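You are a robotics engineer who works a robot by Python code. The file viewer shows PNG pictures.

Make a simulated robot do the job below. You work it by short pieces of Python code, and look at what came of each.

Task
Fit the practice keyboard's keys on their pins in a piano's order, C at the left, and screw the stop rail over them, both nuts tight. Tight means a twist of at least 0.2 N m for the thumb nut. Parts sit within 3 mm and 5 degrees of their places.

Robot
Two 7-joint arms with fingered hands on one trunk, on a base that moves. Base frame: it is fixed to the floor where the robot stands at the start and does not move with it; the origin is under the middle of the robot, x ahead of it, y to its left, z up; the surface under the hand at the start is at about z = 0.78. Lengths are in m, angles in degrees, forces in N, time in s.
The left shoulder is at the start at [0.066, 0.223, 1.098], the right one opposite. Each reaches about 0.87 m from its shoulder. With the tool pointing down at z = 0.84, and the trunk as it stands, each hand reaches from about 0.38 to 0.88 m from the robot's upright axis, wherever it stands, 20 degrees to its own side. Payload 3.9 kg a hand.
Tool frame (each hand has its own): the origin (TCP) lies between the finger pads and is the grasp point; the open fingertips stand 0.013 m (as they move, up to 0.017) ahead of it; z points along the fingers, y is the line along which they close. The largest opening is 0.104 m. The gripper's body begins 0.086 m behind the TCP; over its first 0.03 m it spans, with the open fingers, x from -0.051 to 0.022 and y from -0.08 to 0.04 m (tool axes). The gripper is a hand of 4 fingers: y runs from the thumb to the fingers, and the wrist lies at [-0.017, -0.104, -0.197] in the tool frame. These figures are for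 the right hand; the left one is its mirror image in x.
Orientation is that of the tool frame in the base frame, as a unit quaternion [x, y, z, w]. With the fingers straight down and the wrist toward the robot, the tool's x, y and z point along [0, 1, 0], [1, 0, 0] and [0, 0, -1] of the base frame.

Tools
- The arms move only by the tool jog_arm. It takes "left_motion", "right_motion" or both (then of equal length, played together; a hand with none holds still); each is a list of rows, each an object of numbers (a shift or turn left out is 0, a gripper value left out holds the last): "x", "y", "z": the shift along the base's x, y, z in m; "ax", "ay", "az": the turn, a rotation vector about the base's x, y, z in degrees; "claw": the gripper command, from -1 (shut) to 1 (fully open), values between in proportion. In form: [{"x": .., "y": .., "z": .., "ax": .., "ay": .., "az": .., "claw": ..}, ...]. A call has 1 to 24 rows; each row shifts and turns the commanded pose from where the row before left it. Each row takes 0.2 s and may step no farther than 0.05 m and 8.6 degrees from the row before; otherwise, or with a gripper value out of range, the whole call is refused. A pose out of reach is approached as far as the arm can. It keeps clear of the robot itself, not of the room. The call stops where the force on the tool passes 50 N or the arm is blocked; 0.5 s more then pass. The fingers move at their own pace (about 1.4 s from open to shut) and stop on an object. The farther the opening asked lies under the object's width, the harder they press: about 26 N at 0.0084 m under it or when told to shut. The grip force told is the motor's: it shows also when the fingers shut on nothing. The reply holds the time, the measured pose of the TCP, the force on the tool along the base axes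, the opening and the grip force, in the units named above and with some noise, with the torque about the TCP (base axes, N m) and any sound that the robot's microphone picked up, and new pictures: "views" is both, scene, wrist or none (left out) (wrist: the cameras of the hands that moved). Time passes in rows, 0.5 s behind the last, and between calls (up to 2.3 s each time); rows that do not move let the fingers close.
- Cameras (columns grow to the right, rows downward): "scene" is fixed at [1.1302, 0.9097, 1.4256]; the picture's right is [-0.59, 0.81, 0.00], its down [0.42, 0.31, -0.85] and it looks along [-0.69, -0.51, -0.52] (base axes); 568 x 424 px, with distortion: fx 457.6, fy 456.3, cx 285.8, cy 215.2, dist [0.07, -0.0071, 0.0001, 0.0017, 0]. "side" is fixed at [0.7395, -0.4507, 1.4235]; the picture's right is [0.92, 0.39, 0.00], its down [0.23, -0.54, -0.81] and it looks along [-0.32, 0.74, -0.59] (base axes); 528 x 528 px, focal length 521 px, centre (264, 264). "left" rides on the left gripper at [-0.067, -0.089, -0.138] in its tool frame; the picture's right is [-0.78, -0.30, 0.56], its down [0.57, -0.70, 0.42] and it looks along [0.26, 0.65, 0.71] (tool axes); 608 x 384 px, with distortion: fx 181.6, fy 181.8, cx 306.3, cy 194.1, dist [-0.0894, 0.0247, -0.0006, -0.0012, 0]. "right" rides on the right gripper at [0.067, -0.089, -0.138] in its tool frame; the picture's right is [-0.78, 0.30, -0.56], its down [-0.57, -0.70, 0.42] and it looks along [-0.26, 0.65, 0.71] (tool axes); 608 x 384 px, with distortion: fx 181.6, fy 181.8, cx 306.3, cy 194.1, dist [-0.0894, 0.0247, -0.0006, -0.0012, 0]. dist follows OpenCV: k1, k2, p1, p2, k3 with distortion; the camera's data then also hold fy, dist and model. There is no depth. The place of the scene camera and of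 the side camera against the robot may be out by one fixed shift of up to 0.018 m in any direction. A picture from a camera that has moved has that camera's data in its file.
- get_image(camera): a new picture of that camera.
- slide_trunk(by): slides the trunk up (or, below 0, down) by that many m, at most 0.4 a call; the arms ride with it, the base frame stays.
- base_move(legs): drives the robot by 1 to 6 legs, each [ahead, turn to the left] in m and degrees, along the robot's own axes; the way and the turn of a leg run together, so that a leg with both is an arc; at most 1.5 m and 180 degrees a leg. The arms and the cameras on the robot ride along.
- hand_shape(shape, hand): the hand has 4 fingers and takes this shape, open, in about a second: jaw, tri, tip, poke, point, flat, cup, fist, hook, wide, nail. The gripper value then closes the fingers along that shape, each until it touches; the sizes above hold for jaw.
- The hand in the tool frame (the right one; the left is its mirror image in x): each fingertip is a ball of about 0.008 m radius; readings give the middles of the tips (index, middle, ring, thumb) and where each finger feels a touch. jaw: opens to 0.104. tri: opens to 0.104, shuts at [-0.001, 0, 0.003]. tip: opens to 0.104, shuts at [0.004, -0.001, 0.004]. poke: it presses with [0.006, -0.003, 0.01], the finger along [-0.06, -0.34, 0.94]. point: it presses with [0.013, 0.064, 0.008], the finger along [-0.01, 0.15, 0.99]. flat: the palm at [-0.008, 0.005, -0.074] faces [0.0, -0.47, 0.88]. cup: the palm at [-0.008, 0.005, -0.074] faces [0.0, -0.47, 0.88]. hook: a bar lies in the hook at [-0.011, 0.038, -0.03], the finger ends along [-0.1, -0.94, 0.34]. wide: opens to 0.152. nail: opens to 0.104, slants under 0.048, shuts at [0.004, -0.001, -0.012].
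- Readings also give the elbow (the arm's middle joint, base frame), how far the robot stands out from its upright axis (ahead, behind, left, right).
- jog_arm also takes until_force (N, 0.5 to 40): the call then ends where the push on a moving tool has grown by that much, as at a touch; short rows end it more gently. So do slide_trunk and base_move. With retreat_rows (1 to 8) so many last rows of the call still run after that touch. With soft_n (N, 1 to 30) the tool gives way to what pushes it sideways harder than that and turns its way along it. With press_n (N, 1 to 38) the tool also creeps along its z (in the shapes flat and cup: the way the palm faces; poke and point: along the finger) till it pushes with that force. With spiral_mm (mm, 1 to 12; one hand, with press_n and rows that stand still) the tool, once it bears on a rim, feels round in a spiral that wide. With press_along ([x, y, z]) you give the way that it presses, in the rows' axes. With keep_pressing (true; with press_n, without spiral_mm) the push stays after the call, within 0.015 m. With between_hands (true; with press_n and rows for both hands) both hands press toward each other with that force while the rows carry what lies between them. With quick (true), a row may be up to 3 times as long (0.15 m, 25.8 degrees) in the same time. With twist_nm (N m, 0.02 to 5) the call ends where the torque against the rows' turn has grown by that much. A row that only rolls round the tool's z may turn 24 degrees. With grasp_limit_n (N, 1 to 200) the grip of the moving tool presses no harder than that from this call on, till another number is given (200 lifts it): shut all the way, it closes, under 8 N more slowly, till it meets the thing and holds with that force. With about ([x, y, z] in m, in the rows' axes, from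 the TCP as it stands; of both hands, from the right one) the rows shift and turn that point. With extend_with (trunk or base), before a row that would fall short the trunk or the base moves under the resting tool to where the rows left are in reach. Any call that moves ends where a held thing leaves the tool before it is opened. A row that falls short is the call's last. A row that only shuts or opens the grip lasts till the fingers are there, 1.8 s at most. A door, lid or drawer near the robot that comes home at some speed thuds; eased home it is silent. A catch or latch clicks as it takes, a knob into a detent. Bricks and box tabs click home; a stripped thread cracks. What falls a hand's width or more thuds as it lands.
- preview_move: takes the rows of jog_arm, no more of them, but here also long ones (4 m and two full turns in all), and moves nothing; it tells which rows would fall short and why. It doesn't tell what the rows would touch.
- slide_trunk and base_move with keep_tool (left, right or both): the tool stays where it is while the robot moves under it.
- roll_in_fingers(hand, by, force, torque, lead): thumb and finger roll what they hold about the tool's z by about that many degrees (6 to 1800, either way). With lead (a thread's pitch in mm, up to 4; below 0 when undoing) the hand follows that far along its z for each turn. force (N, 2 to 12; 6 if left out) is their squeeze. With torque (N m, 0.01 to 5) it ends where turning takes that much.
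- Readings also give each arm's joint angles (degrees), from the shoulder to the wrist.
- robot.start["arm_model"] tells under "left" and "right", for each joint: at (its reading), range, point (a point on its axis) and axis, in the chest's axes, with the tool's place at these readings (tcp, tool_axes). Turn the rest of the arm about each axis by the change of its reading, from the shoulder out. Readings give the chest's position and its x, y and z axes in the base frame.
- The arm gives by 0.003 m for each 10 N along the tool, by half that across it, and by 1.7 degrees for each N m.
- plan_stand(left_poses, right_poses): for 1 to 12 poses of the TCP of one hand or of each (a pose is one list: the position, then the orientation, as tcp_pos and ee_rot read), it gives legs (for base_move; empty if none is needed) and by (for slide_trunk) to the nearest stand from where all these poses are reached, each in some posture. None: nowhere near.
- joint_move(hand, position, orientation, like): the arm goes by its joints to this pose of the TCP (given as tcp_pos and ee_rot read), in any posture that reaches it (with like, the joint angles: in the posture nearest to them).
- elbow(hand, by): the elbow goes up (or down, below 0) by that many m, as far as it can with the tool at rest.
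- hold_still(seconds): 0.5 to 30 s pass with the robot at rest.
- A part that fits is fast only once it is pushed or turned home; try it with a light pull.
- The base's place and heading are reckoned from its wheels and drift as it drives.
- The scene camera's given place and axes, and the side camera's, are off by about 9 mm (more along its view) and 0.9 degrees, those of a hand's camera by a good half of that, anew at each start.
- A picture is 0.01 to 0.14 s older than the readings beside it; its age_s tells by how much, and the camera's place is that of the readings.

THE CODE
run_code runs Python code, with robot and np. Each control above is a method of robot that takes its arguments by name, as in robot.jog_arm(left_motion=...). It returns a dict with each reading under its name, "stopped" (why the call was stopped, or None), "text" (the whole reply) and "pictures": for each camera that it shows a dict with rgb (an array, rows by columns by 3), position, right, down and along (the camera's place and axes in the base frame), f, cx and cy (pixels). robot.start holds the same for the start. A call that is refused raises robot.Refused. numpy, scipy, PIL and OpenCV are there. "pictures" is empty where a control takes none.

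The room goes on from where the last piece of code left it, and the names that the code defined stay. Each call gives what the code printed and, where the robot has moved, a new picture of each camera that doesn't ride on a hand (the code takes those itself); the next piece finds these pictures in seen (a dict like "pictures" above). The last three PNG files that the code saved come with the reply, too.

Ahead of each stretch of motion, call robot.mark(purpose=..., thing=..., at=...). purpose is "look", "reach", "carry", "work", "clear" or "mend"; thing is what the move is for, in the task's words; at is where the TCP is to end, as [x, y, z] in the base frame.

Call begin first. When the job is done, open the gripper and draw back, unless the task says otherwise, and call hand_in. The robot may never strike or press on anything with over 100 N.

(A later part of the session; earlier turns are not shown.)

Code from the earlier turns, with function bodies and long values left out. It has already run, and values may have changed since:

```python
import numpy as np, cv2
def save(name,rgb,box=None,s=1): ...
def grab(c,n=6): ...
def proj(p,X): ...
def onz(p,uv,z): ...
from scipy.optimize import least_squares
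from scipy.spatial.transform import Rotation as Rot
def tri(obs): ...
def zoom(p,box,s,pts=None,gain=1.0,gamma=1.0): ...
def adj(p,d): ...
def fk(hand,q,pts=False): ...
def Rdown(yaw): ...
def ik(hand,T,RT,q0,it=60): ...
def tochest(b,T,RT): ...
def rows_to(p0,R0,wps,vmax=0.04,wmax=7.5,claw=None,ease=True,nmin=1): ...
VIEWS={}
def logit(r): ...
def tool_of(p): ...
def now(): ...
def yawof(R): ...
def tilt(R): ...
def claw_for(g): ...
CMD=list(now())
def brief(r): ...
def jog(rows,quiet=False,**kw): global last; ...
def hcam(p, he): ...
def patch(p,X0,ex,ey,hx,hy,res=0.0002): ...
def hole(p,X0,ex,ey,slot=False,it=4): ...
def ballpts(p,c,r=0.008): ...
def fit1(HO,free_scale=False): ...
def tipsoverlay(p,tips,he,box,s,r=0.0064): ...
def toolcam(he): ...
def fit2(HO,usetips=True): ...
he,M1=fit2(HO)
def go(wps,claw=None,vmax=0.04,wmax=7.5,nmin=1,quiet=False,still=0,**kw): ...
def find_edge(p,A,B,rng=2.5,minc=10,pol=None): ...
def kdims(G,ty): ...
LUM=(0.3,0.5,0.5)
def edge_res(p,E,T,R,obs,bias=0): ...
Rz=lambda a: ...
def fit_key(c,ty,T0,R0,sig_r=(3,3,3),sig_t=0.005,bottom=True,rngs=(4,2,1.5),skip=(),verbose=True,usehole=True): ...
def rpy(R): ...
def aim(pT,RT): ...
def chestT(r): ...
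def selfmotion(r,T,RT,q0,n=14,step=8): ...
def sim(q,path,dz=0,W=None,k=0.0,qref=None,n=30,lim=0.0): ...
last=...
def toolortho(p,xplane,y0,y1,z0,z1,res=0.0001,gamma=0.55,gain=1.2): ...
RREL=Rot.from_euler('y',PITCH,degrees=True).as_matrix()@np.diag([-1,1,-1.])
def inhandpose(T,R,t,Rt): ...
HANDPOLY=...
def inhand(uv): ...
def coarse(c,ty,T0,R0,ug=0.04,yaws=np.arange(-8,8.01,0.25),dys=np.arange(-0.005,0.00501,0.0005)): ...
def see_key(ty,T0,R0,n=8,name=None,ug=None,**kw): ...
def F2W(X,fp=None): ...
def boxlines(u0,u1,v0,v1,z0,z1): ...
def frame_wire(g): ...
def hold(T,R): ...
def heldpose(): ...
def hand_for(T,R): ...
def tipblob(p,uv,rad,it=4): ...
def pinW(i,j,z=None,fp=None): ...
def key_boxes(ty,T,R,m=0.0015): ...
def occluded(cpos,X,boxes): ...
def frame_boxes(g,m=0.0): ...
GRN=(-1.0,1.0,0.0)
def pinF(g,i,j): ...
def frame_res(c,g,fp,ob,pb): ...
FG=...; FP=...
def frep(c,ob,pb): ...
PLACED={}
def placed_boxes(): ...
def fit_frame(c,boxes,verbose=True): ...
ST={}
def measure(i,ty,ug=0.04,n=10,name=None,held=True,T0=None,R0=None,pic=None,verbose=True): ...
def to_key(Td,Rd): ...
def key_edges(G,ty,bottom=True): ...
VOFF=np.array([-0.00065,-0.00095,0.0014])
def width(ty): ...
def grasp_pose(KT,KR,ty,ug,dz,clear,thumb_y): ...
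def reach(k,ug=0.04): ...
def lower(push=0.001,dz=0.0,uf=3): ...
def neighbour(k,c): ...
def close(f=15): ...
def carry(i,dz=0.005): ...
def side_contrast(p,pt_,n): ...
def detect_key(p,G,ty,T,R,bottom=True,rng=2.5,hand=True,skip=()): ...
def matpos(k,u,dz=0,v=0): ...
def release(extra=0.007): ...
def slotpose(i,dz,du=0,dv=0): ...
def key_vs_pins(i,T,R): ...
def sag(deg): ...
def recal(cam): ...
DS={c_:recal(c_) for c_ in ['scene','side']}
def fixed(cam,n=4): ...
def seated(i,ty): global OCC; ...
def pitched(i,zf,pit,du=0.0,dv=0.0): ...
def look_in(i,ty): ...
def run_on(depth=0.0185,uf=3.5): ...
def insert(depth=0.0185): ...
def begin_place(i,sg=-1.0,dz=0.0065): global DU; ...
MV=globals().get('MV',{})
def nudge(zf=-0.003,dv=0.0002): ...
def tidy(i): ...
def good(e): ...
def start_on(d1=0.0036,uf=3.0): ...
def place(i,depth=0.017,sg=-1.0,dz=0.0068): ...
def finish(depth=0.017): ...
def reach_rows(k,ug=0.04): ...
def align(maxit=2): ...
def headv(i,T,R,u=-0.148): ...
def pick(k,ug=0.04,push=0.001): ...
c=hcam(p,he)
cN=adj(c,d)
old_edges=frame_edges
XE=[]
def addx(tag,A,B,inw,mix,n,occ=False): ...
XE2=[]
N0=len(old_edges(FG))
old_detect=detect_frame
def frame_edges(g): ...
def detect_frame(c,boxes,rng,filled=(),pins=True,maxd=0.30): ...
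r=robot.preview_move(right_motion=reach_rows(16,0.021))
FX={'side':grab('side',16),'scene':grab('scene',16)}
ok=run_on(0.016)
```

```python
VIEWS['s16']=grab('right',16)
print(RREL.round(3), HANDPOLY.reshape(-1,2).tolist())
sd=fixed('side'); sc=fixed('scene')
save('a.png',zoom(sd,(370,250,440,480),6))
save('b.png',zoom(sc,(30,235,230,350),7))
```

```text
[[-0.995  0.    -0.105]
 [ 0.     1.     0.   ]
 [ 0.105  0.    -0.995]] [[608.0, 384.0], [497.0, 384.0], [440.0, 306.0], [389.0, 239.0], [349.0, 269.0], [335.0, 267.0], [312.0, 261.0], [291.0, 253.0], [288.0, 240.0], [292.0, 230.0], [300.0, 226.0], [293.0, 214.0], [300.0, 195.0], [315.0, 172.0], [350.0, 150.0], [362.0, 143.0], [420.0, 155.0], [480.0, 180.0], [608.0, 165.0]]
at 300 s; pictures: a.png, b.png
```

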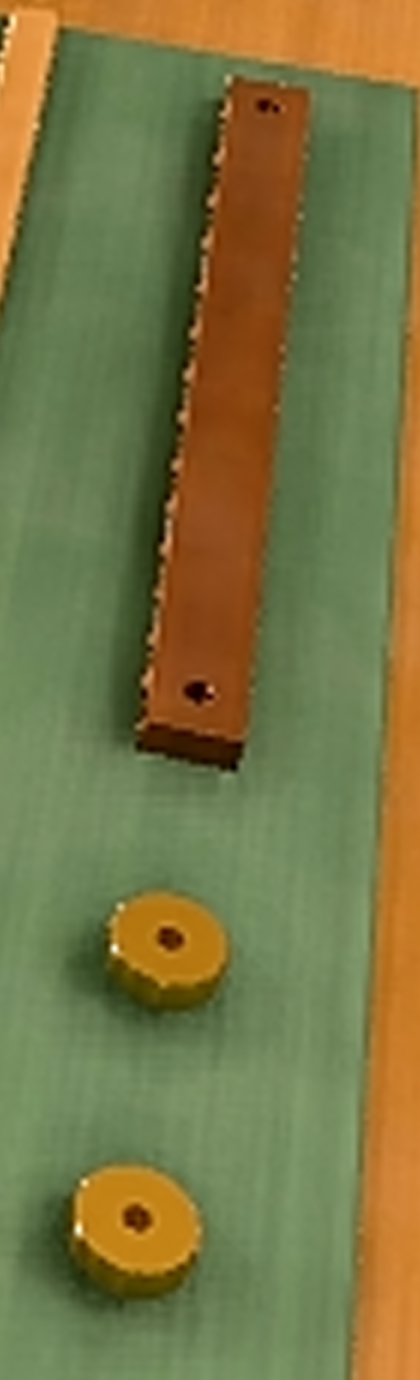

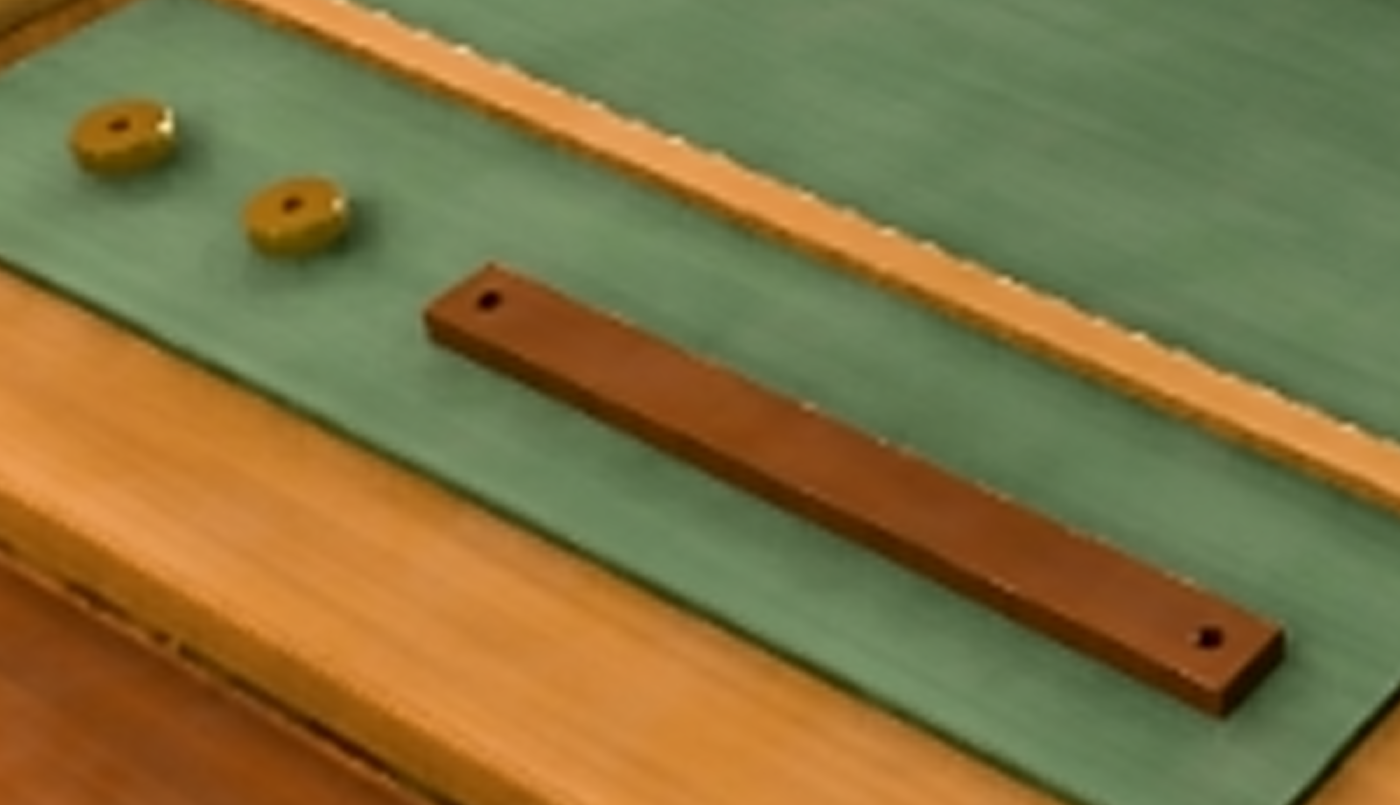

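```python
sd=adj(FX['side'],DS['side']); sc=adj(FX['scene'],DS['scene'])
def darkc(p,uv,rad=3.0,it=4,ch=0):
    im=np.asarray(p['rgb'],np.float32)[...,ch]; uv=np.array(uv,float)
    g=np.arange(-rad,rad+1e-6,0.25); gx,gy=np.meshgrid(g,g); m=(gx**2+gy**2)<=rad**2
    for i in range(it):
        pa=cv2.remap(im,(uv[0]+gx).astype(np.float32),(uv[1]+gy).astype(np.float32),cv2.INTER_CUBIC)
        lo=pa[m].min(); hi=np.percentile(pa[m],75)
        w=np.clip((hi-pa-0.3*(hi-lo))/(0.35*(hi-lo)+1e-6),0,1)*m
        uv=uv+np.array([(w*gx).sum(),(w*gy).sum()])/max(w.sum(),1e-6)
    return uv
S_=lambda x,y:np.array([370+x/6,250+y/6]); C_=lambda x,y:np.array([30+x/7,235+y/7])
P={}
for n,a,b in [('hL',S_(266,105),C_(1210,637)),('hR',S_(198,691),C_(489,300)),('n1',S_(170,938),C_(291,205)),('n2',S_(137,1218),C_(119,125))]:
    ua,ub=darkc(sd,a),darkc(sc,b); X=tri([(sd,ua),(sc,ub)]); P[n]=X; print(n,X.round(4),(proj(sd,X)-ua).round(2),(proj(sc,X)-ub).round(2))
print(np.linalg.norm(P['hL']-P['hR']),np.degrees(np.arctan2(*(P['hL']-P['hR'])[[1,0]]))-90)
for n,a,b in [('cRf',S_(140,724),C_(493,262)),('cRb',S_(243,742),C_(425,314)),('cLf',S_(228,77),C_(1285,630)),('cLb',S_(310,89),C_(1222,692)),('cRb0',S_(237,770),C_(430,341))]:
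    print(n,tri([(sd,a),(sc,b)]).round(4))
ims=[]
for k,n in [(9,'hR'),(10,'hR'),(12,'n1'),(14,'n2'),(15,'n2')]:
    c=MV[k]; u=proj(c,P[n]); uu=darkc(c,u,3.5); print(k,n,u.round(1),uu.round(1),onz(c,uu,P[n][2]).round(4))
    ims.append(zoom(c,(int(u[0])-25,int(u[1])-25,int(u[0])+25,int(u[1])+25),8,[u,uu]))
save('a.png',np.vstack([np.hstack(ims[:3]),np.hstack(ims[3:]+[ims[0]*0])]))
```

```text
hL [0.695  0.4304 0.7984] [-0.04 -0.04] [-0.04  0.04]
hR [0.7194 0.1614 0.7984] [-0.04 -0.03] [-0.03  0.02]
n1 [0.7271 0.076  0.8012] [-0.25 -0.19] [-0.19  0.11]
n2 [ 0.7345 -0.0032  0.8007] [-0.14 -0.1 ] [-0.1   0.05]
0.2701606905745446 5.179305218599396
cRf [0.7074 0.1455 0.7974]
cRb [0.7333 0.1499 0.7969]
cLf [0.6806 0.4435 0.7972]
cLb [0.7068 0.4461 0.7981]
cRb0 [0.7337 0.1495 0.7867]
9 hR [416.1 312. ] [417.  312.4] [0.721  0.1617 0.7984]
10 hR [416.2 286.8] [416.1 286.5] [0.7192 0.1616 0.7984]
12 n1 [416.5 302.4] [417.3 303.2] [0.7286 0.0758 0.8012]
14 n2 [419.5 316.6] [419.1 316.5] [ 0.7338 -0.0035  0.8007]
15 n2 [420.3 295.6] [421.8 295.3] [ 0.7376 -0.0012  0.8007]
at 300 s; pictures: a.png
```

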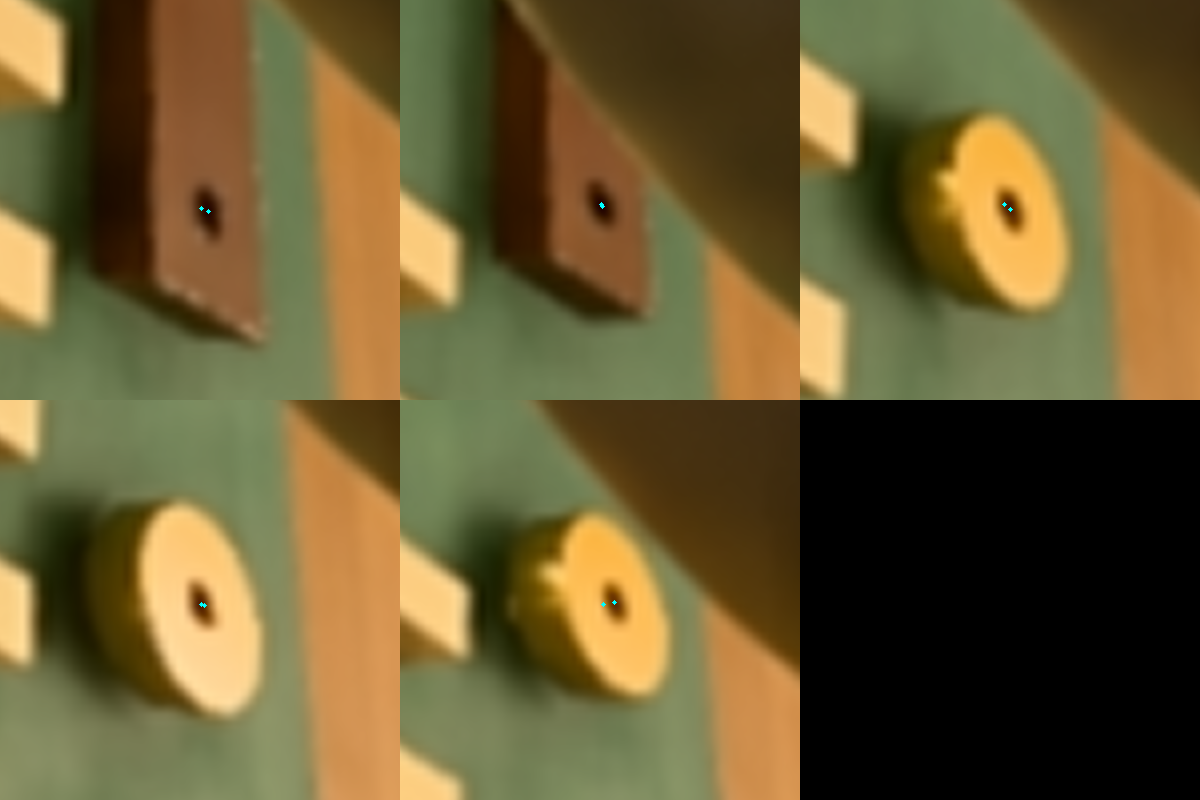

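```python
def cyl(c,X,r,z):
    a=np.linspace(0,2*np.pi,24,endpoint=False); return proj(c,np.c_[X[0]+r*np.cos(a),X[1]+r*np.sin(a),np.full(24,z)])
SR=F2W([0.055,-0.135,0.863]); SL=F2W([0.055,0.135,0.863]); print(SR,SL)
ims=[]
for c,X,w in [(cN,SR,16),(sd,SR,16),(sc,SR,16),(sc,SL,16)]:
    u=proj(c,X-[0,0,0.012]); b=(int(u[0])-w,int(u[1])-w,int(u[0])+w,int(u[1])+w)
    ims.append(np.vstack([zoom(c,b,12,gamma=0.8),zoom(c,b,12,np.vstack([cyl(c,X,0.003,0.863)[::2],cyl(c,X,0.003,0.838)[::2]]),gamma=0.8)]))
save('a.png',np.hstack(ims))
ims=[]
for c,X,w in [(sd,P['n2'],18),(sd,P['n1'],18),(sc,P['n1'],18),(MV[14],P['n2'],18)]:
    u=proj(c,X-[0,0,0.006]); b=(int(u[0])-w,int(u[1])-w,int(u[0])+w,int(u[1])+w)
    ims.append(np.vstack([zoom(c,b,10,gamma=0.7),zoom(c,b,10,np.vstack([cyl(c,X,0.015,X[2]),cyl(c,X,0.015,X[2]-0.010),cyl(c,X,0.003,X[2])[::3]]),gamma=0.7)]))
save('b.png',np.hstack(ims))
ims=[]
for c,X,w in [(sd,P['hR'],16),(sc,P['hL'],16),(MV[9],P['hR']+[0.0016,0.0003,0],16),(MV[10],P['hR'],16)]:
    u=proj(c,X); b=(int(u[0])-w,int(u[1])-w,int(u[0])+w,int(u[1])+w)
    ims.append(np.vstack([zoom(c,b,12,gamma=0.7),zoom(c,b,12,cyl(c,X,0.0035,X[2])[::2],gamma=0.7)]))
save('c.png',np.hstack(ims))
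```

```text
[0.47873608 0.54225008 0.863     ] [0.49857468 0.81152026 0.863     ]
at 300 s; pictures: a.png, b.png, c.png
```

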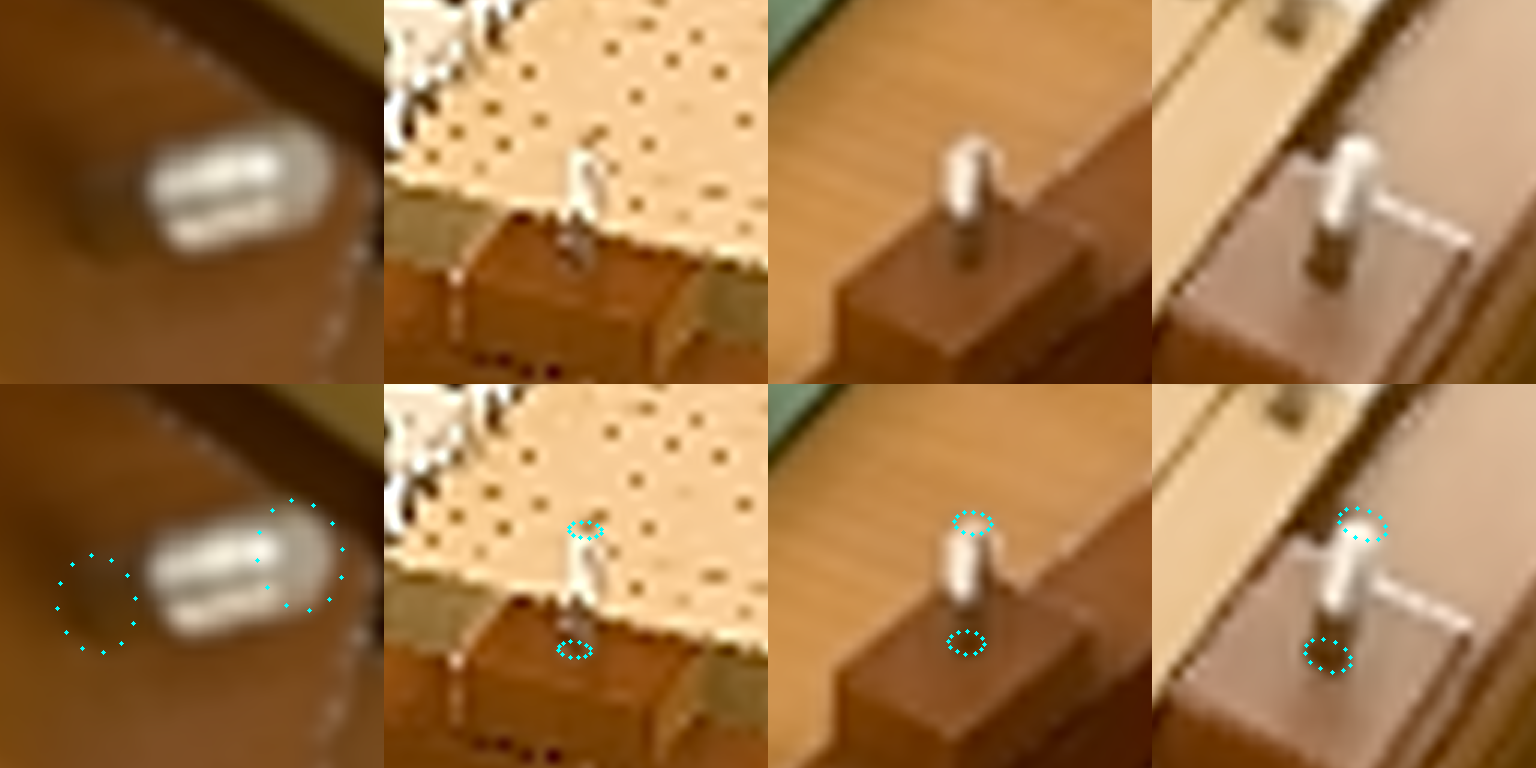

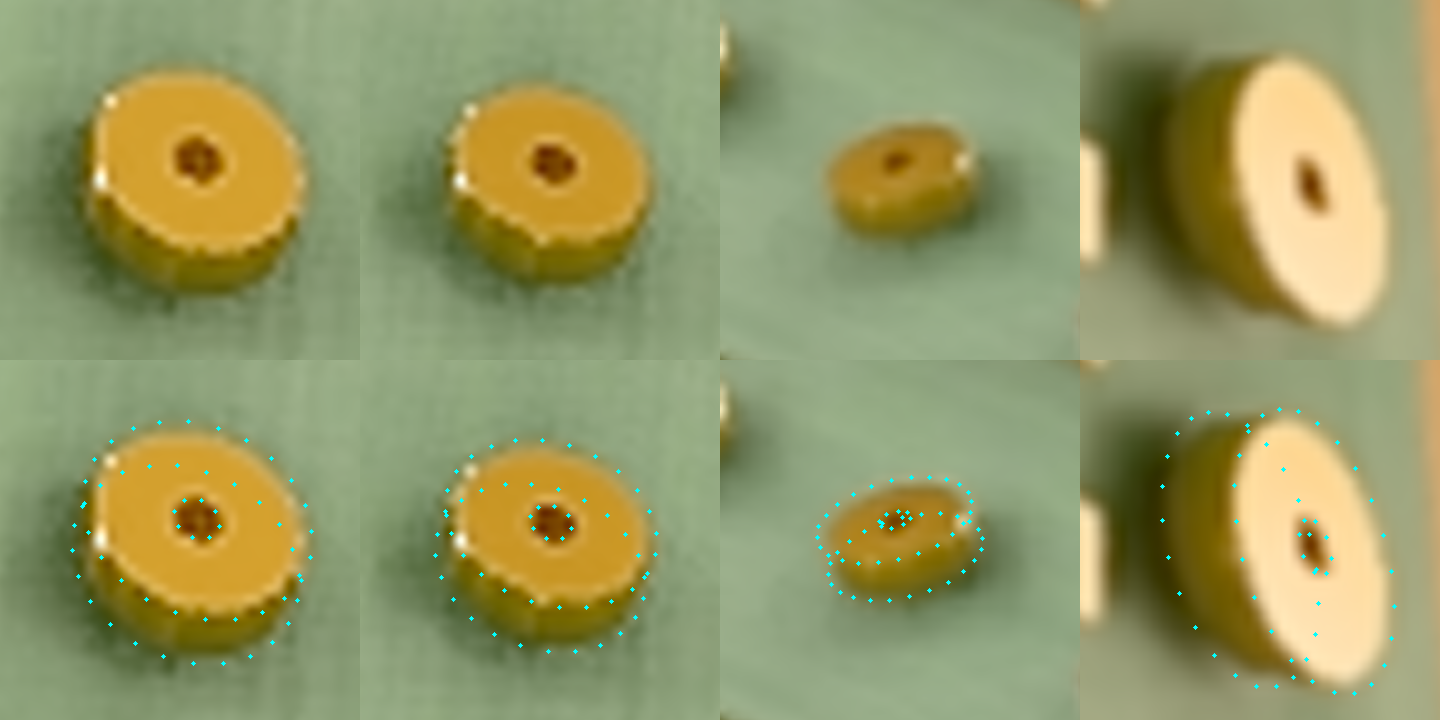

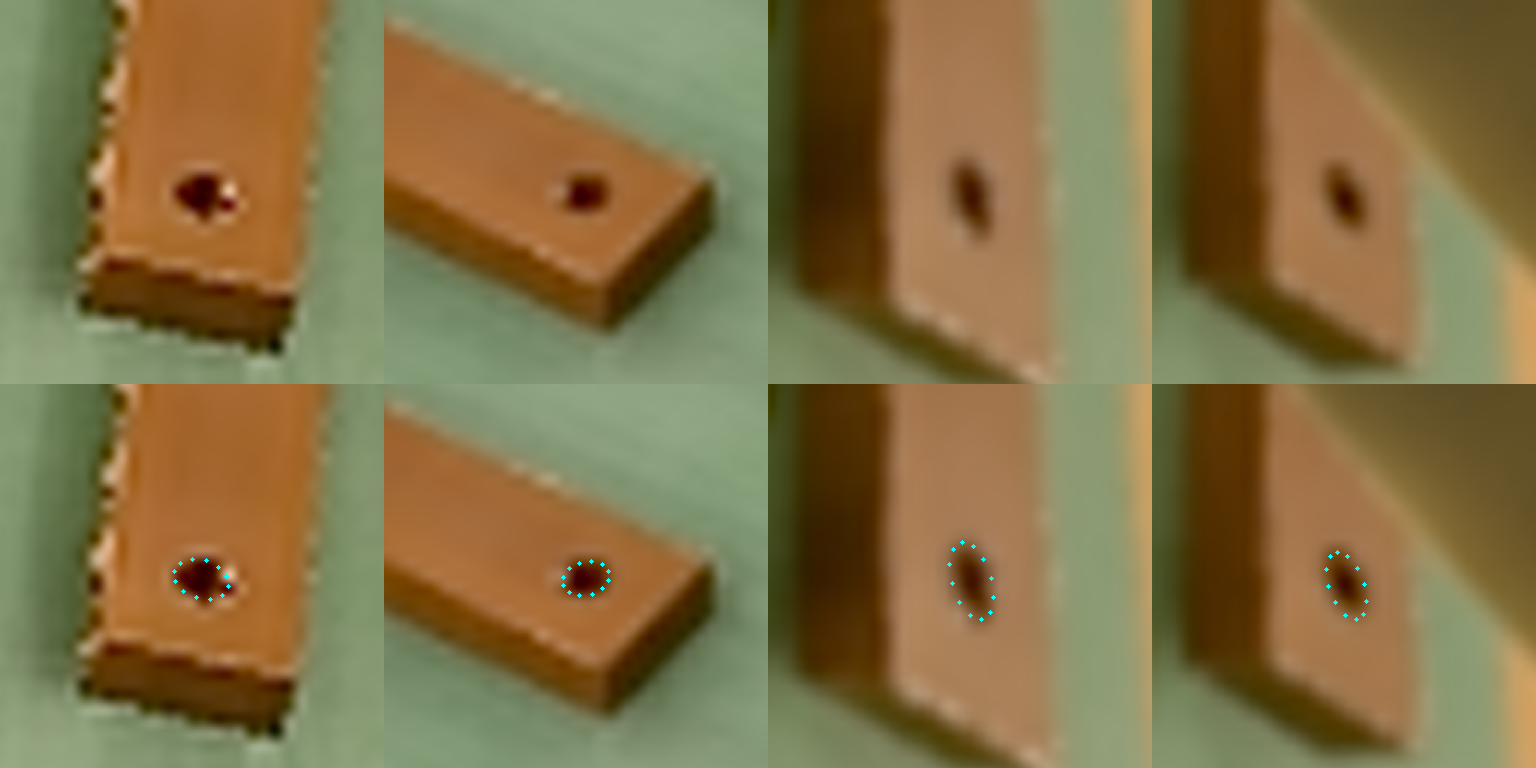

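```python
RC=(P['hL']+P['hR'])/2; RYAW=5.18
def rail_hand(T,R,dz,gy=3.0,vx=0.007):
    """TCP pose for the rail whose top centre is T (R: x across, y along); dz of the TCP over its top"""
    Rk=Rz(np.radians(rpy(R)[2]-90))
    return T+Rk@(np.array([-vx,0,dz])+VOFF),Rk@Rz(np.radians(gy))@RREL
pT,RT=rail_hand(RC,Rz(np.radians(RYAW)),0.016); print(pT,yawof(RT),tilt(RT))
p0,R0=CMD[0].copy(),CMD[1].copy()
mid=Rot.from_matrix([R0,RT]).mean().as_matrix()
W=[(np.array([p0[0],p0[1],0.868]),R0),(np.array([p0[0]+0.004,p0[1]-0.015,0.89]),R0),(np.array([0.57,0.43,0.895]),mid),(pT+[-0.015,0.015,0.035],RT),(pT+[0,0,0.012],RT)]
rows=rows_to(p0,R0,W,vmax=0.04)+[dict(z=-0.008),dict(z=-0.004),dict(x=0.0)]
print(len(rows)); r=robot.preview_move(right_motion=rows); print(r['text'])
pS,RS=rail_hand(F2W([0.055,0,0.85]),Rz(FP[2]),0.0,gy=5.5); print(pS,yawof(RS))
rr=rows_to(p0,R0,W+[(pT-[0,0,0.016],RT),(pT+[0,0,0.08],RT),(pS+[0,0,0.05],RS),(pS,RS)],vmax=0.1,wmax=20)
def longrows(p0,R0,W):
    out=[]
    for p,R in W:
        d=p-p0; w=np.degrees(Rot.from_matrix(R@R0.T).as_rotvec()); out.append(dict(zip(['x','y','z','ax','ay','az'],map(float,np.r_[d,w])))); p0,R0=p,R
    return out
WW=W+[(pT-[0,0,0.016],RT),(pT+[0,0,0.08],RT),(pS+[0,0,0.05],RS),(pS,RS)]
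print(robot.preview_move(right_motion=longrows(p0,R0,WW))['text'])
for q in sim(last['right_joint angles'],WW): print(q)
```

```text
[0.70555466 0.30344295 0.81578875] 8.180000000000007 [5.93895574 0.85370057]
20
every row is in reach
right fingertips at the last pose, as now bent (base frame): [[0.723, 0.315, 0.812], [0.725, 0.296, 0.81], [0.728, 0.276, 0.812], [0.687, 0.301, 0.812]]
[0.48827004 0.6845843  0.8514    ] 1.2863205053354334
every row is in reach
right fingertips at the last pose, as now bent (base frame): [[0.507, 0.694, 0.847], [0.507, 0.675, 0.845], [0.508, 0.654, 0.847], [0.47, 0.685, 0.847]]
[ 61.  67. -62. 111.  91. -49.   1.]
[ 62.  70. -60. 113.  95. -50.  -0.]
[ 54.  91. -60. 118.  76. -43.  37.]
[ 48.  90. -64. 104.  56. -49.  74.]
[ 46.  89. -65.  99.  55. -45.  72.]
[ 44.  86. -66.  97.  52. -43.  74.]
[ 51.  93. -62. 102.  64. -51.  67.]
[ 77.  34. -71.  88.  45. -92. 106.]
[ 73.  32. -75.  86.  42. -88. 108.]
at 300 s; pictures: scene, side
```

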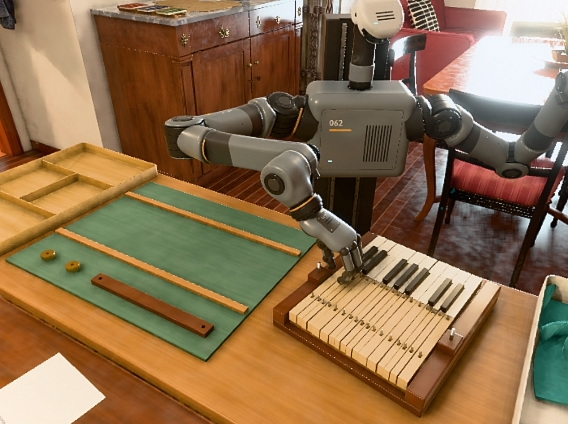

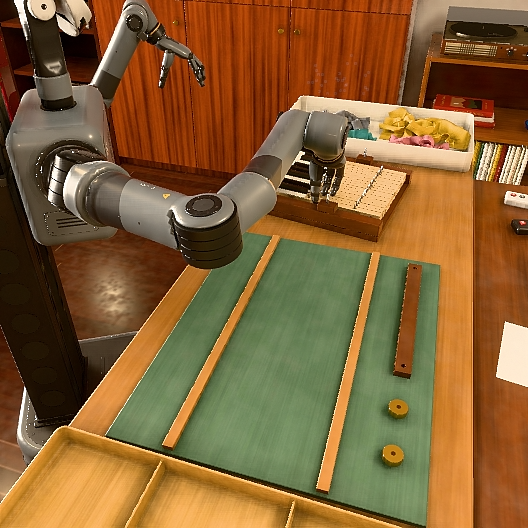

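```python
robot.mark(purpose='reach',thing='stop rail on the mat',at=[float(v) for v in pT-[0,0,0.016]])
rows[4]['claw']=claw_for(0.038)
r=jog(rows)
p=grab('right',12); c=hcam(p,he); VIEWS['r0']=p
RL,RW,RH=0.298,0.026,0.012
def railpts(T,R):
    return np.array([T+R@np.array(q) for q in [(0,0.135,0),(0,-0.135,0)]+[(sx*RW/2,sy*RL/2,z) for sx in(-1,1) for sy in(-1,1) for z in(0,-RH)]])
save('a.png',zoom(c,(100,40,500,384),3.6,proj(c,railpts(RC,Rz(np.radians(RYAW)))),gamma=0.8))
```

```text
t 304.4 tcp [0.705  0.3043 0.8136] yaw 8.12 tilt [5.91 0.81] | cmd-meas [ 0.6 -0.9  2.2] F [-0.1, 1.1, -0.3] T [-0.03, -0.03, 0.04] gap 0.036 grip 0.1 stop None
   right_fingertips: [[0.0087, 0.0261, 0.0043], [-0.0111, 0.0268, 0.0041], [-0.0326, 0.0263, -0.0005], [0.0004, -0.0286, 0.0036]]
   right_joint angles: [56.4, 94.7, -62.0, 102.6, 68.2, -54.3, 63.7]
   right joints allow a turn about the tool's z of: [120.0, -100.0]
at 304 s; pictures: scene, side, a.png
```

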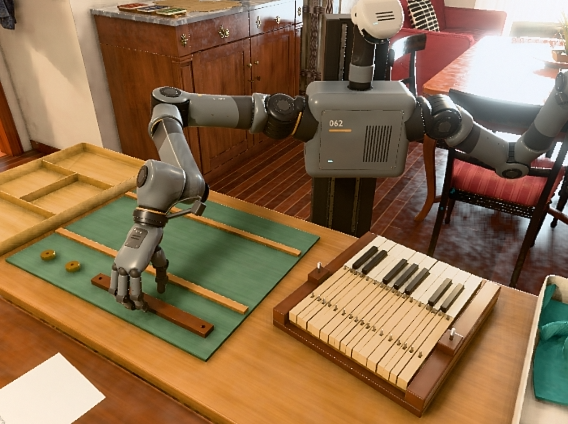

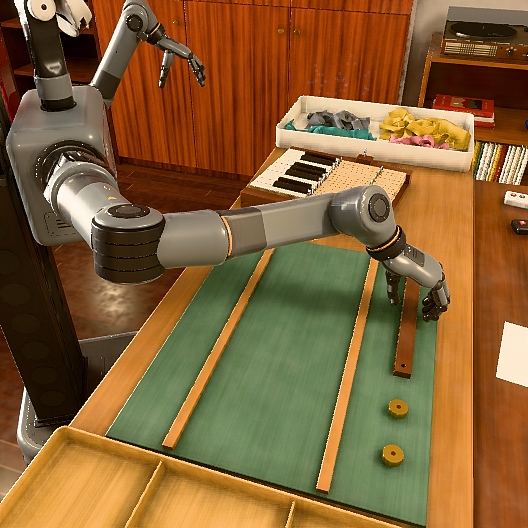

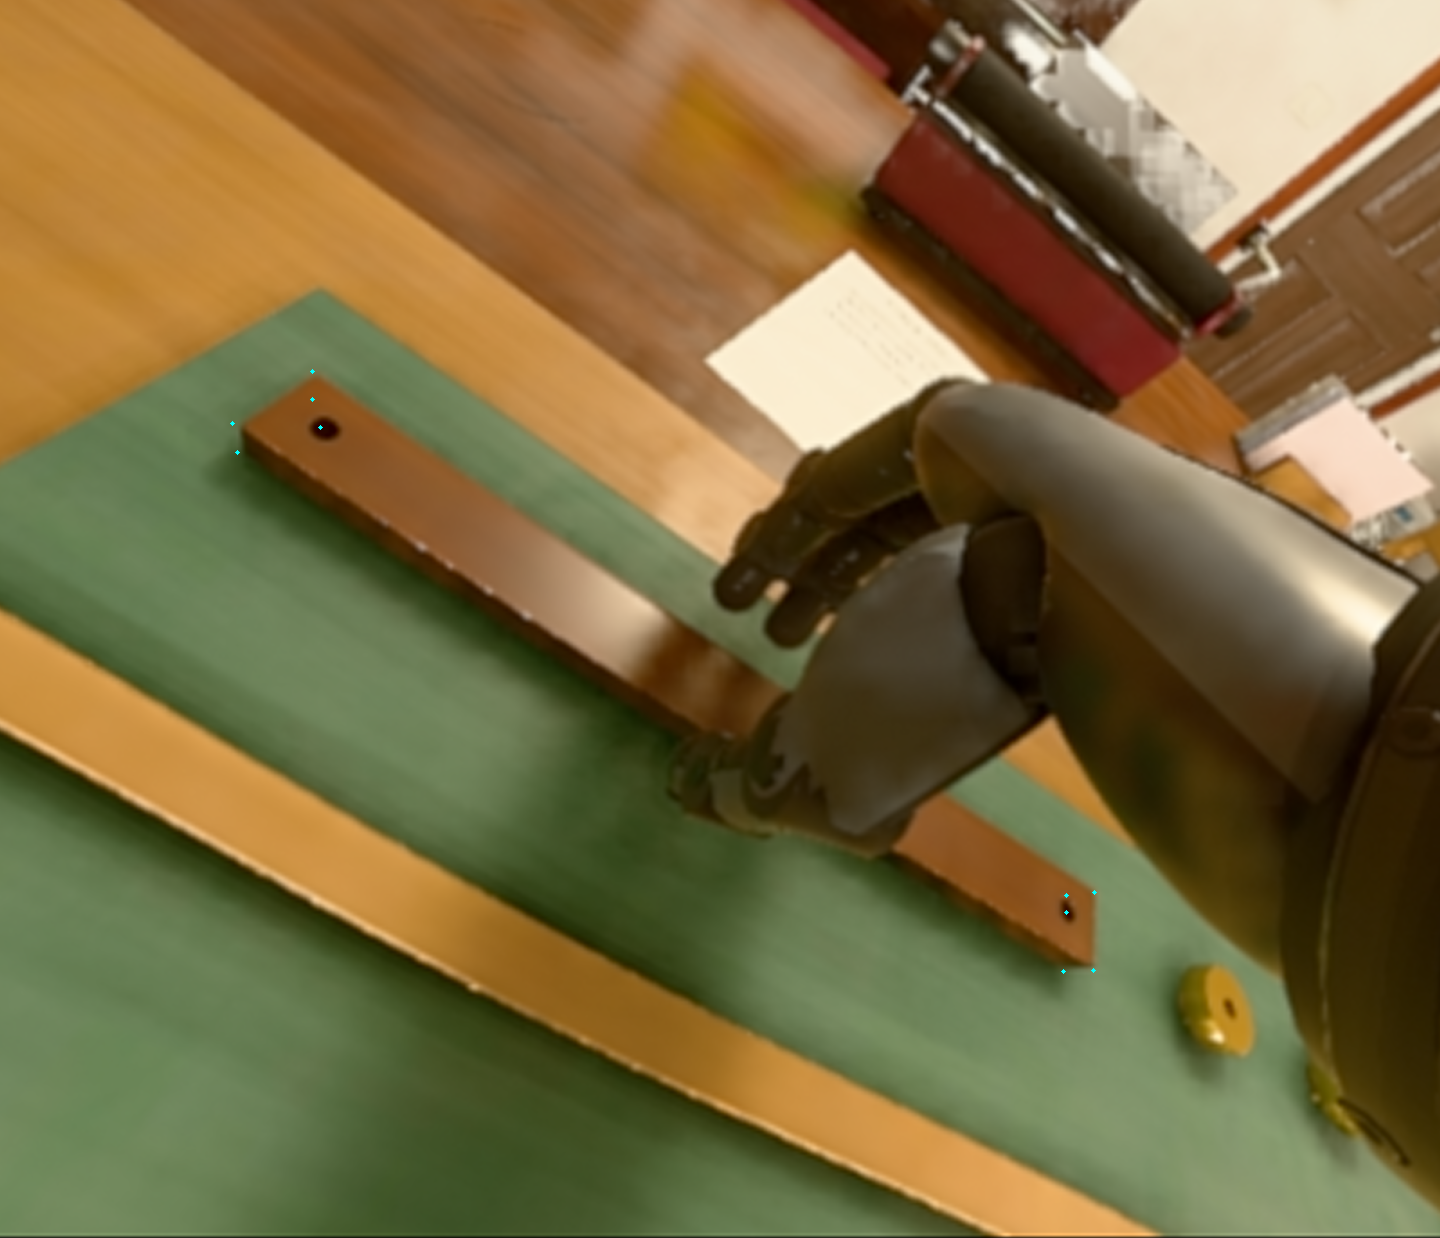

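```python
RG=dict(W=0.0245,H=0.012,L=0.296,hs=0.135)
def rail_edges(g):
    E=[]
    def add(tag,A,B,n):
        A=np.array(A,float);B=np.array(B,float)
        for i in range(n): E.append((tag,A+(B-A)*i/n,A+(B-A)*(i+1)/n))
    w,h,l=g['W']/2,g['H'],g['L']/2
    add('far',(w,-l+0.004,0),(w,l-0.004,0),24); add('near',(-w,-l+0.004,0),(-w,l-0.004,0),24)
    add('nbot',(-w,-l+0.004,-h),(-w,l-0.004,-h),24); add('fbot',(w,-l+0.004,-h),(w,l-0.004,-h),24)
    add('endL',(-w+0.003,l,0),(w-0.003,l,0),2); add('endR',(-w+0.003,-l,0),(w-0.003,-l,0),2)
    add('endLb',(-w+0.003,l,-h),(w-0.003,l,-h),2); add('endRb',(-w+0.003,-l,-h),(w-0.003,-l,-h),2)
    return E
HP2=np.array([[608,384],[490,384],[440,306],[389,239],[349,282],[335,282],[300,276],[282,266],[281,245],[300,236],[293,214],[296,195],[315,165],[350,146],[362,141],[420,155],[480,180],[608,165]],np.float32)
def inhand2(u): return cv2.pointPolygonTest(HP2,(float(u[0]),float(u[1])),True)>-2.5
def detect_rail(c,g,T,R,tags,rng,hand=True,pol=None):
    ob=[]
    for i,(tag,A,B) in enumerate(rail_edges(g)):
        if tag not in tags: continue
        a,b=T+R@A,T+R@B
        if hand and (inhand2(proj(c,a)) or inhand2(proj(c,b))): continue
        pl=None
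        if pol is not None and tag in pol: pl=((a+b)/2+R@np.array(pol[tag][0])*0.003,pol[tag][1])
        e=find_edge(c,a,b,rng,9,pl)
        if e is not None: ob.append((i,tag,e[0],e[1],e[2]))
    return ob
def rail_res(c,g,T,R,ob):
    E=rail_edges(g); uv=proj(c,np.array([(E[o[0]][1]+E[o[0]][2])/2 for o in ob])@R.T+T)
    return np.array([(u-o[2])@o[3] for u,o in zip(uv,ob)])
GP={'far':((1,0,0),GRN),'nbot':((-1,0,0),GRN),'fbot':((1,0,0),GRN),'endL':((0,1,0),GRN),'endR':((0,-1,0),GRN),'endLb':((0,1,0),GRN),'endRb':((0,-1,0),GRN),'near':((1,0,0),LUM)}
cams=[(c,('far','near','nbot','endL','endR'),True),(sd,('far','endL','endRb'),False),(sc,('fbot','endLb','endR'),False)]
x=np.r_[RC,np.radians(RYAW),RG['W'],RG['H'],RG['L'],0,0,0]
un=lambda x:(x[:3],Rz(x[3]),dict(W=x[4],H=x[5],L=x[6],hs=0.135))
for rng in (3,2,1.5):
    T,R,g=un(x); obs=[detect_rail(cc,g,T+(x[7:] if h else 0),R,tg,rng,h,GP) for cc,tg,h in cams]
    hs=[[darkc(cc,proj(cc,T+(x[7:] if h else 0)+R@[0,s*0.135,0]),4.5 if (h and s>0) else 3.2) for s in(1,-1)] for cc,tg,h in cams]
    def rs(x):
        T,R,g=un(x); o=[]
        for (cc,tg,h),ob,hh in zip(cams,obs,hs):
            Tc=T+(x[7:] if h else 0)
            o.append(rail_res(cc,g,Tc,R,ob)/0.25); o+=[(proj(cc,Tc+R@[0,s*0.135,0])-u)/0.15 for s,u in zip((1,-1),hh)]
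        return np.concatenate(o+[x[7:]/0.002])
    S=least_squares(rs,x,x_scale=0.001,loss='soft_l1'); x=S.x
T,R,g=un(x); print(T.round(4),np.degrees(x[3]).round(2),{k:round(v,4) for k,v in g.items()},'hand-cam offset',(x[7:]*1000).round(2))
for (cc,tg,h),ob,hh in zip(cams,obs,hs):
    Tc=T+(x[7:] if h else 0); r_=rail_res(cc,g,Tc,R,ob); print({t:(sum(o[1]==t for o in ob),round(float(np.median([a for a,o in zip(r_,ob) if o[1]==t])),2)) for t in dict.fromkeys(o[1] for o in ob)},[(proj(cc,Tc+R@[0,s*0.135,0])-u).round(2) for s,u in zip((1,-1),hh)])
save('a.png',zoom(c,(140,120,440,330),4.8,[o[2] for o in obs[0]]+hs[0],gamma=0.8))
RTH=T+x[7:]; RRH=R
```

```text
[0.7074 0.2956 0.7987] 5.24 {'W': np.float64(0.0262), 'H': np.float64(0.011), 'L': np.float64(0.2976), 'hs': 0.135} hand-cam offset [ 0.52 -0.53 -0.63]
{'far': (13, 0.01), 'near': (16, -0.11), 'nbot': (10, 0.08), 'endL': (2, 0.06), 'endR': (2, -0.01)} [array([-0.03, -0.03]), array([ 0.02, -0.01])]
{'far': (24, -0.07), 'endL': (2, -0.07), 'endRb': (2, -0.23)} [array([ 0.01, -0.04]), array([0.22, 0.03])]
{'fbot': (24, 0.01), 'endR': (2, 0.09), 'endLb': (2, -0.48)} [array([-0.29, -0.14]), array([-0.29, -0.05])]
at 304 s; pictures: a.png
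```

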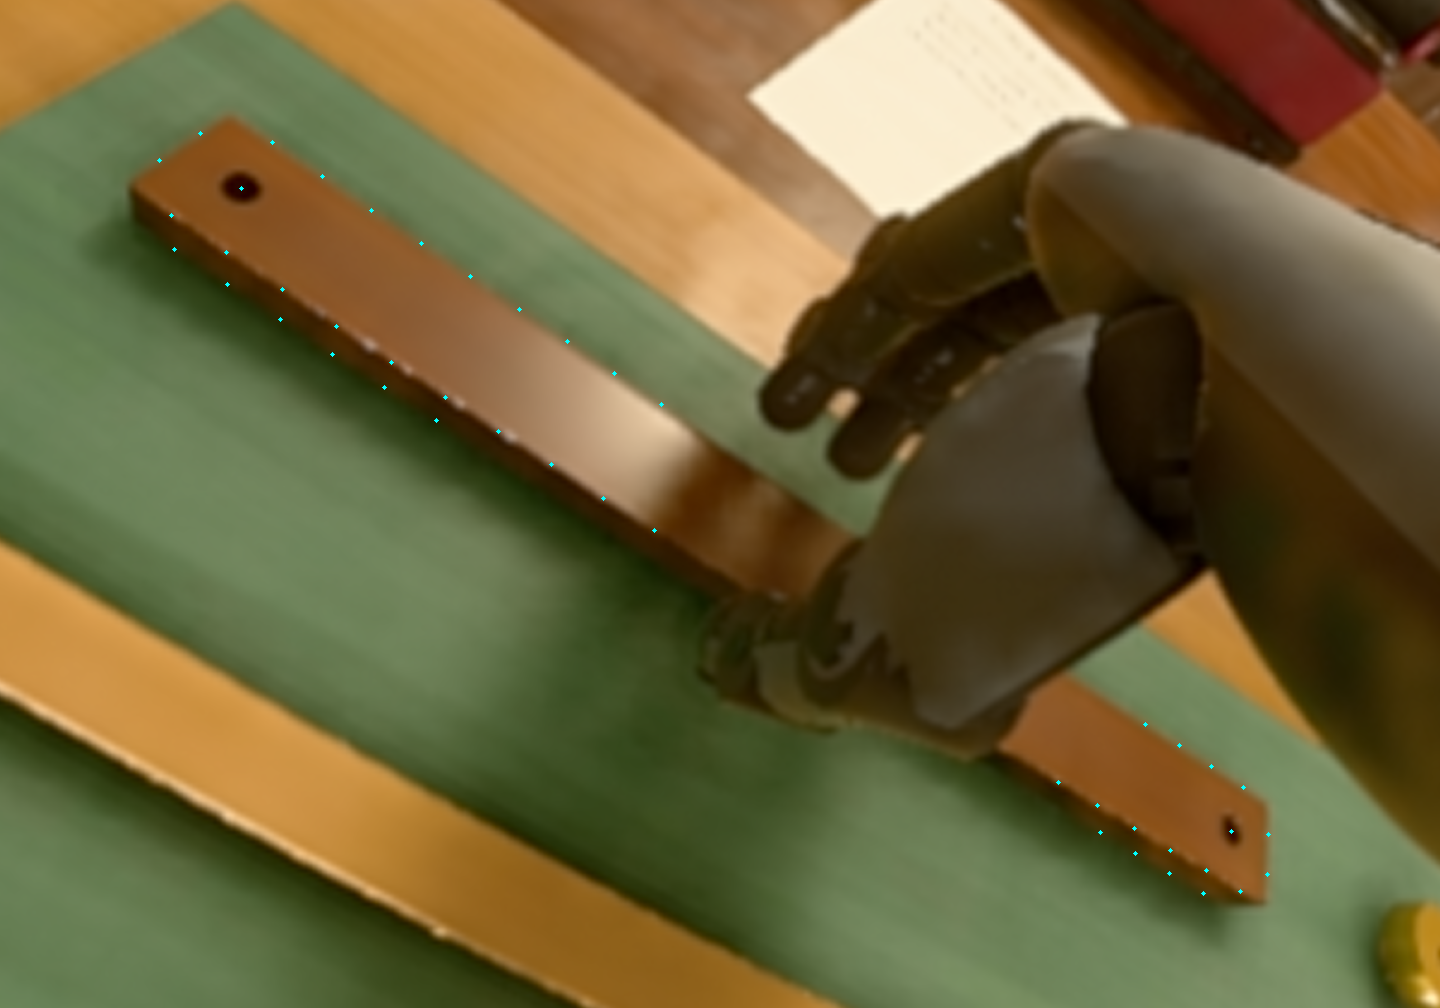

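```python
RG.update(W=0.0262,H=0.0113,L=0.2976)
def fit_rail(c,T0,R0,pol=None,rngs=(3,2,1.5),sig_t=0.003,sig_r=(2,2,2),tags=('far','near','nbot','endL','endR'),verbose=True):
    x=np.zeros(6); un=lambda x:(T0+R0@x[:3],R0@Rot.from_rotvec(x[3:]).as_matrix())
    for it,rng in enumerate(rngs):
        T,R=un(x); ob=detect_rail(c,RG,T,R,tags,rng,True,pol)
        hh=[darkc(c,proj(c,T+R@[0,s*0.135,0]),4.5 if s>0 else 3.2) for s in(1,-1)]
        def rs(x):
            T,R=un(x)
            return np.concatenate([rail_res(c,RG,T,R,ob)/0.25]+[(proj(c,T+R@[0,s*0.135,0])-u)/0.12 for s,u in zip((1,-1),hh)]+[x[:3]/sig_t,x[3:]/np.radians(sig_r)])
        S=least_squares(rs,x,x_scale=0.001,loss='soft_l1' if it==0 else 'cauchy'); x=S.x
    T,R=un(x); r_=rail_res(c,RG,T,R,ob)
    if verbose:
        sdv=np.sqrt(np.diag(np.linalg.inv(S.jac.T@S.jac)))
        print('  rail n',len(ob),'sd mm',(sdv[:3]*1000).round(2),'deg',np.degrees(sdv[3:]).round(2),{t:(sum(o[1]==t for o in ob),round(float(np.median([a for a,o in zip(r_,ob) if o[1]==t])),2)) for t in dict.fromkeys(o[1] for o in ob)},[(proj(c,T+R@[0,s*0.135,0])-u).round(2) for s,u in zip((1,-1),hh)])
    return T,R,[o[2] for o in ob]+hh
def tips_in(T,R):
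    t,Rt=now(); Rk=Rz(np.radians(rpy(R)[2]-90))
    return [((R.T@(t+Rt@np.array(q)-T-Rk@VOFF))*1000).round(1).tolist() for q in last['right_fingertips']]
pg,Rg=rail_hand(RTH,RRH,0.0012); pg=pg+RRH@np.array([0.0005,0,0])
tg=aim(pg,Rg); print(((tg[0]-CMD[0])*1000).round(1))
r=go([tg],vmax=0.005,still=1,until_force=2.5)
p=grab('right',8); c=hcam(p,he); T,R,pts=fit_rail(c,RTH,RRH,GP,sig_r=(0.2,0.3,1)); print(T.round(4),rpy(R).round(2),tips_in(T,R))
```

```text
[  1.8  -1.7 -13. ]
t 305.4 tcp [0.7071 0.3013 0.8013] yaw 8.09 tilt [5.9  0.71] | cmd-meas [0.3 0.4 1.5] F [0.1, -0.4, 1.8] T [-0.01, 0.0, 0.03] gap 0.036 grip 0.1 stop None
   right_fingertips: [[0.0087, 0.0261, 0.0043], [-0.0111, 0.0268, 0.0041], [-0.0326, 0.0263, -0.0005], [0.0004, -0.0286, 0.0036]]
   right_joint angles: [55.3, 94.3, -62.5, 102.0, 67.2, -52.8, 64.1]
   right joints allow a turn about the tool's z of: [120.0, -100.0]
  rail n 44 sd mm [0.1  0.29 0.17] deg [0.15 0.29 0.09] {'far': (14, 0.07), 'near': (16, -0.02), 'nbot': (10, -0.01), 'endL': (2, 0.2), 'endR': (2, -0.01)} [array([-0.04, -0.04]), array([-0.01,  0.02])]
[0.7078 0.2947 0.798 ] [0.02 0.14 5.26] [[26.5, 16.4, -1.3], [28.2, -3.2, -3.1], [28.7, -25.1, -0.8], [-27.7, 5.4, -1.7]]
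at 305 s; pictures: scene, side
```

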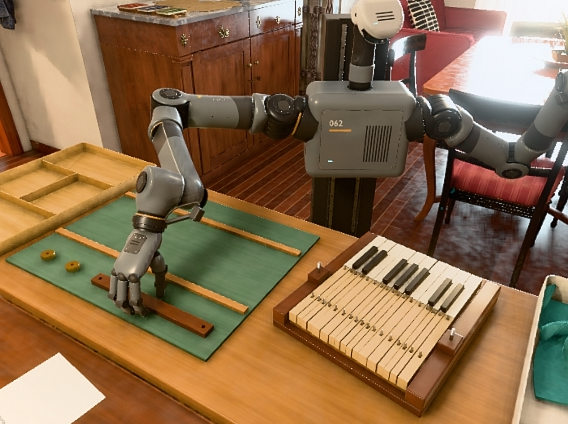

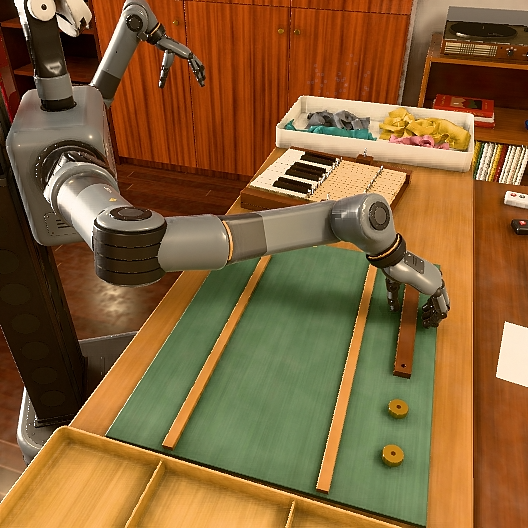

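```python
r=jog([dict(z=-0.0016),dict(x=0.0),dict(x=0.0)],until_force=3)
print(tips_in(T,R))
r=jog([dict(claw=-1),dict(x=0.0)],grasp_limit_n=15)
p=grab('right',10); c=hcam(p,he)
def coarse_rail(c,T0,R0):
    best=None
    for y in np.arange(-5,2.1,0.5):
        R1=R0@Rz(np.radians(y)); im=np.asarray(c['rgb'],np.float32)[...,0]; im=cv2.GaussianBlur(im,(0,0),1.0)
        for dx in np.arange(-0.004,0.0041,0.001):
            T1=T0+R0@[dx,0,0]; u=proj(c,np.array([T1+R1@[0,s*0.135,0] for s in(1,-1)])).astype(np.float32)
            s=cv2.remap(im,u[None,:,0],u[None,:,1],1).sum()
            g=np.array([T1+R1@[0,s*0.125,0] for s in(1,-1)]); u2=proj(c,g).astype(np.float32); s-=cv2.remap(im,u2[None,:,0],u2[None,:,1],1).sum()
            if best is None or s<best[0]: best=(s,T1,R1)
    return best[1:]
T1,R1=coarse_rail(c,T,R); T,R,pts=fit_rail(c,T1,R1,GP,sig_r=(0.5,2,1)); print(T.round(4),rpy(R).round(2),tips_in(T,R))
save('a.png',zoom(c,(140,120,440,330),4.8,pts,gamma=0.8))
```

```text
t 306.2 tcp [0.7087 0.3013 0.8024] yaw 8.08 tilt [5.87 0.7 ] | cmd-meas [-1.3  0.4 -1.2] F [0.0, 0.9, 1.0] T [-0.01, -0.08, -0.01] gap 0.0366 grip 0.0 stop None
   right_mean force: [0.56, 0.04, 1.31]
   right_fingertips: [[0.0087, 0.0261, 0.0043], [-0.0111, 0.0268, 0.0041], [-0.0326, 0.0263, -0.0005], [0.0004, -0.0286, 0.0036]]
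   right_touch: [-, [-0.0169, 0.0238, 0.0127], -, -]
   right_joint angles: [55.2, 94.2, -62.5, 102.1, 67.0, -52.7, 64.2]
   right joints allow a turn about the tool's z of: [120.0, -100.0]
[[28.1, 16.3, -0.2], [29.8, -3.4, -2.0], [30.3, -25.2, 0.4], [-26.1, 5.3, -0.6]]
t 307.5 tcp [0.7082 0.3014 0.802 ] yaw 8.09 tilt [5.85 0.75] | cmd-meas [-0.8  0.3 -0.7] F [-0.7, -0.6, 2.8] T [0.01, 0.01, 0.03] gap 0.0208 grip 14.9 stop None
   right_mean force: [0.43, -0.04, 2.0]
   right_fingertips: [[0.0082, 0.0178, 0.0042], [-0.0113, 0.0182, 0.0031], [-0.0313, 0.0168, 0.0005], [-0.0001, -0.0193, 0.0027]]
   right_touch: [[0.0085, 0.0123, 0.0042], [-0.0119, 0.0137, 0.0056], [-0.0309, 0.0115, 0.0008], [-0.0006, -0.013, 0.0028]]
   right_joint angles: [55.1, 94.2, -62.5, 102.1, 67.0, -52.7, 64.2]
   right joints allow a turn about the tool's z of: [120.0, -100.0]
  rail n 45 sd mm [0.11 0.38 0.19] deg [0.19 0.45 0.12] {'far': (14, 0.05), 'near': (17, -0.05), 'nbot': (10, -0.01), 'endL': (2, 0.05), 'endR': (2, -0.02)} [array([ 0.03, -0.13]), array([ 0., -0.])]
[0.7098 0.2948 0.7996] [0.02 0.98 4.46] [[17.1, 15.7, -2.1], [18.8, -3.7, -2.9], [18.6, -23.9, -2.4], [-19.4, 5.0, -2.1]]
at 308 s; pictures: scene, side, a.png
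```

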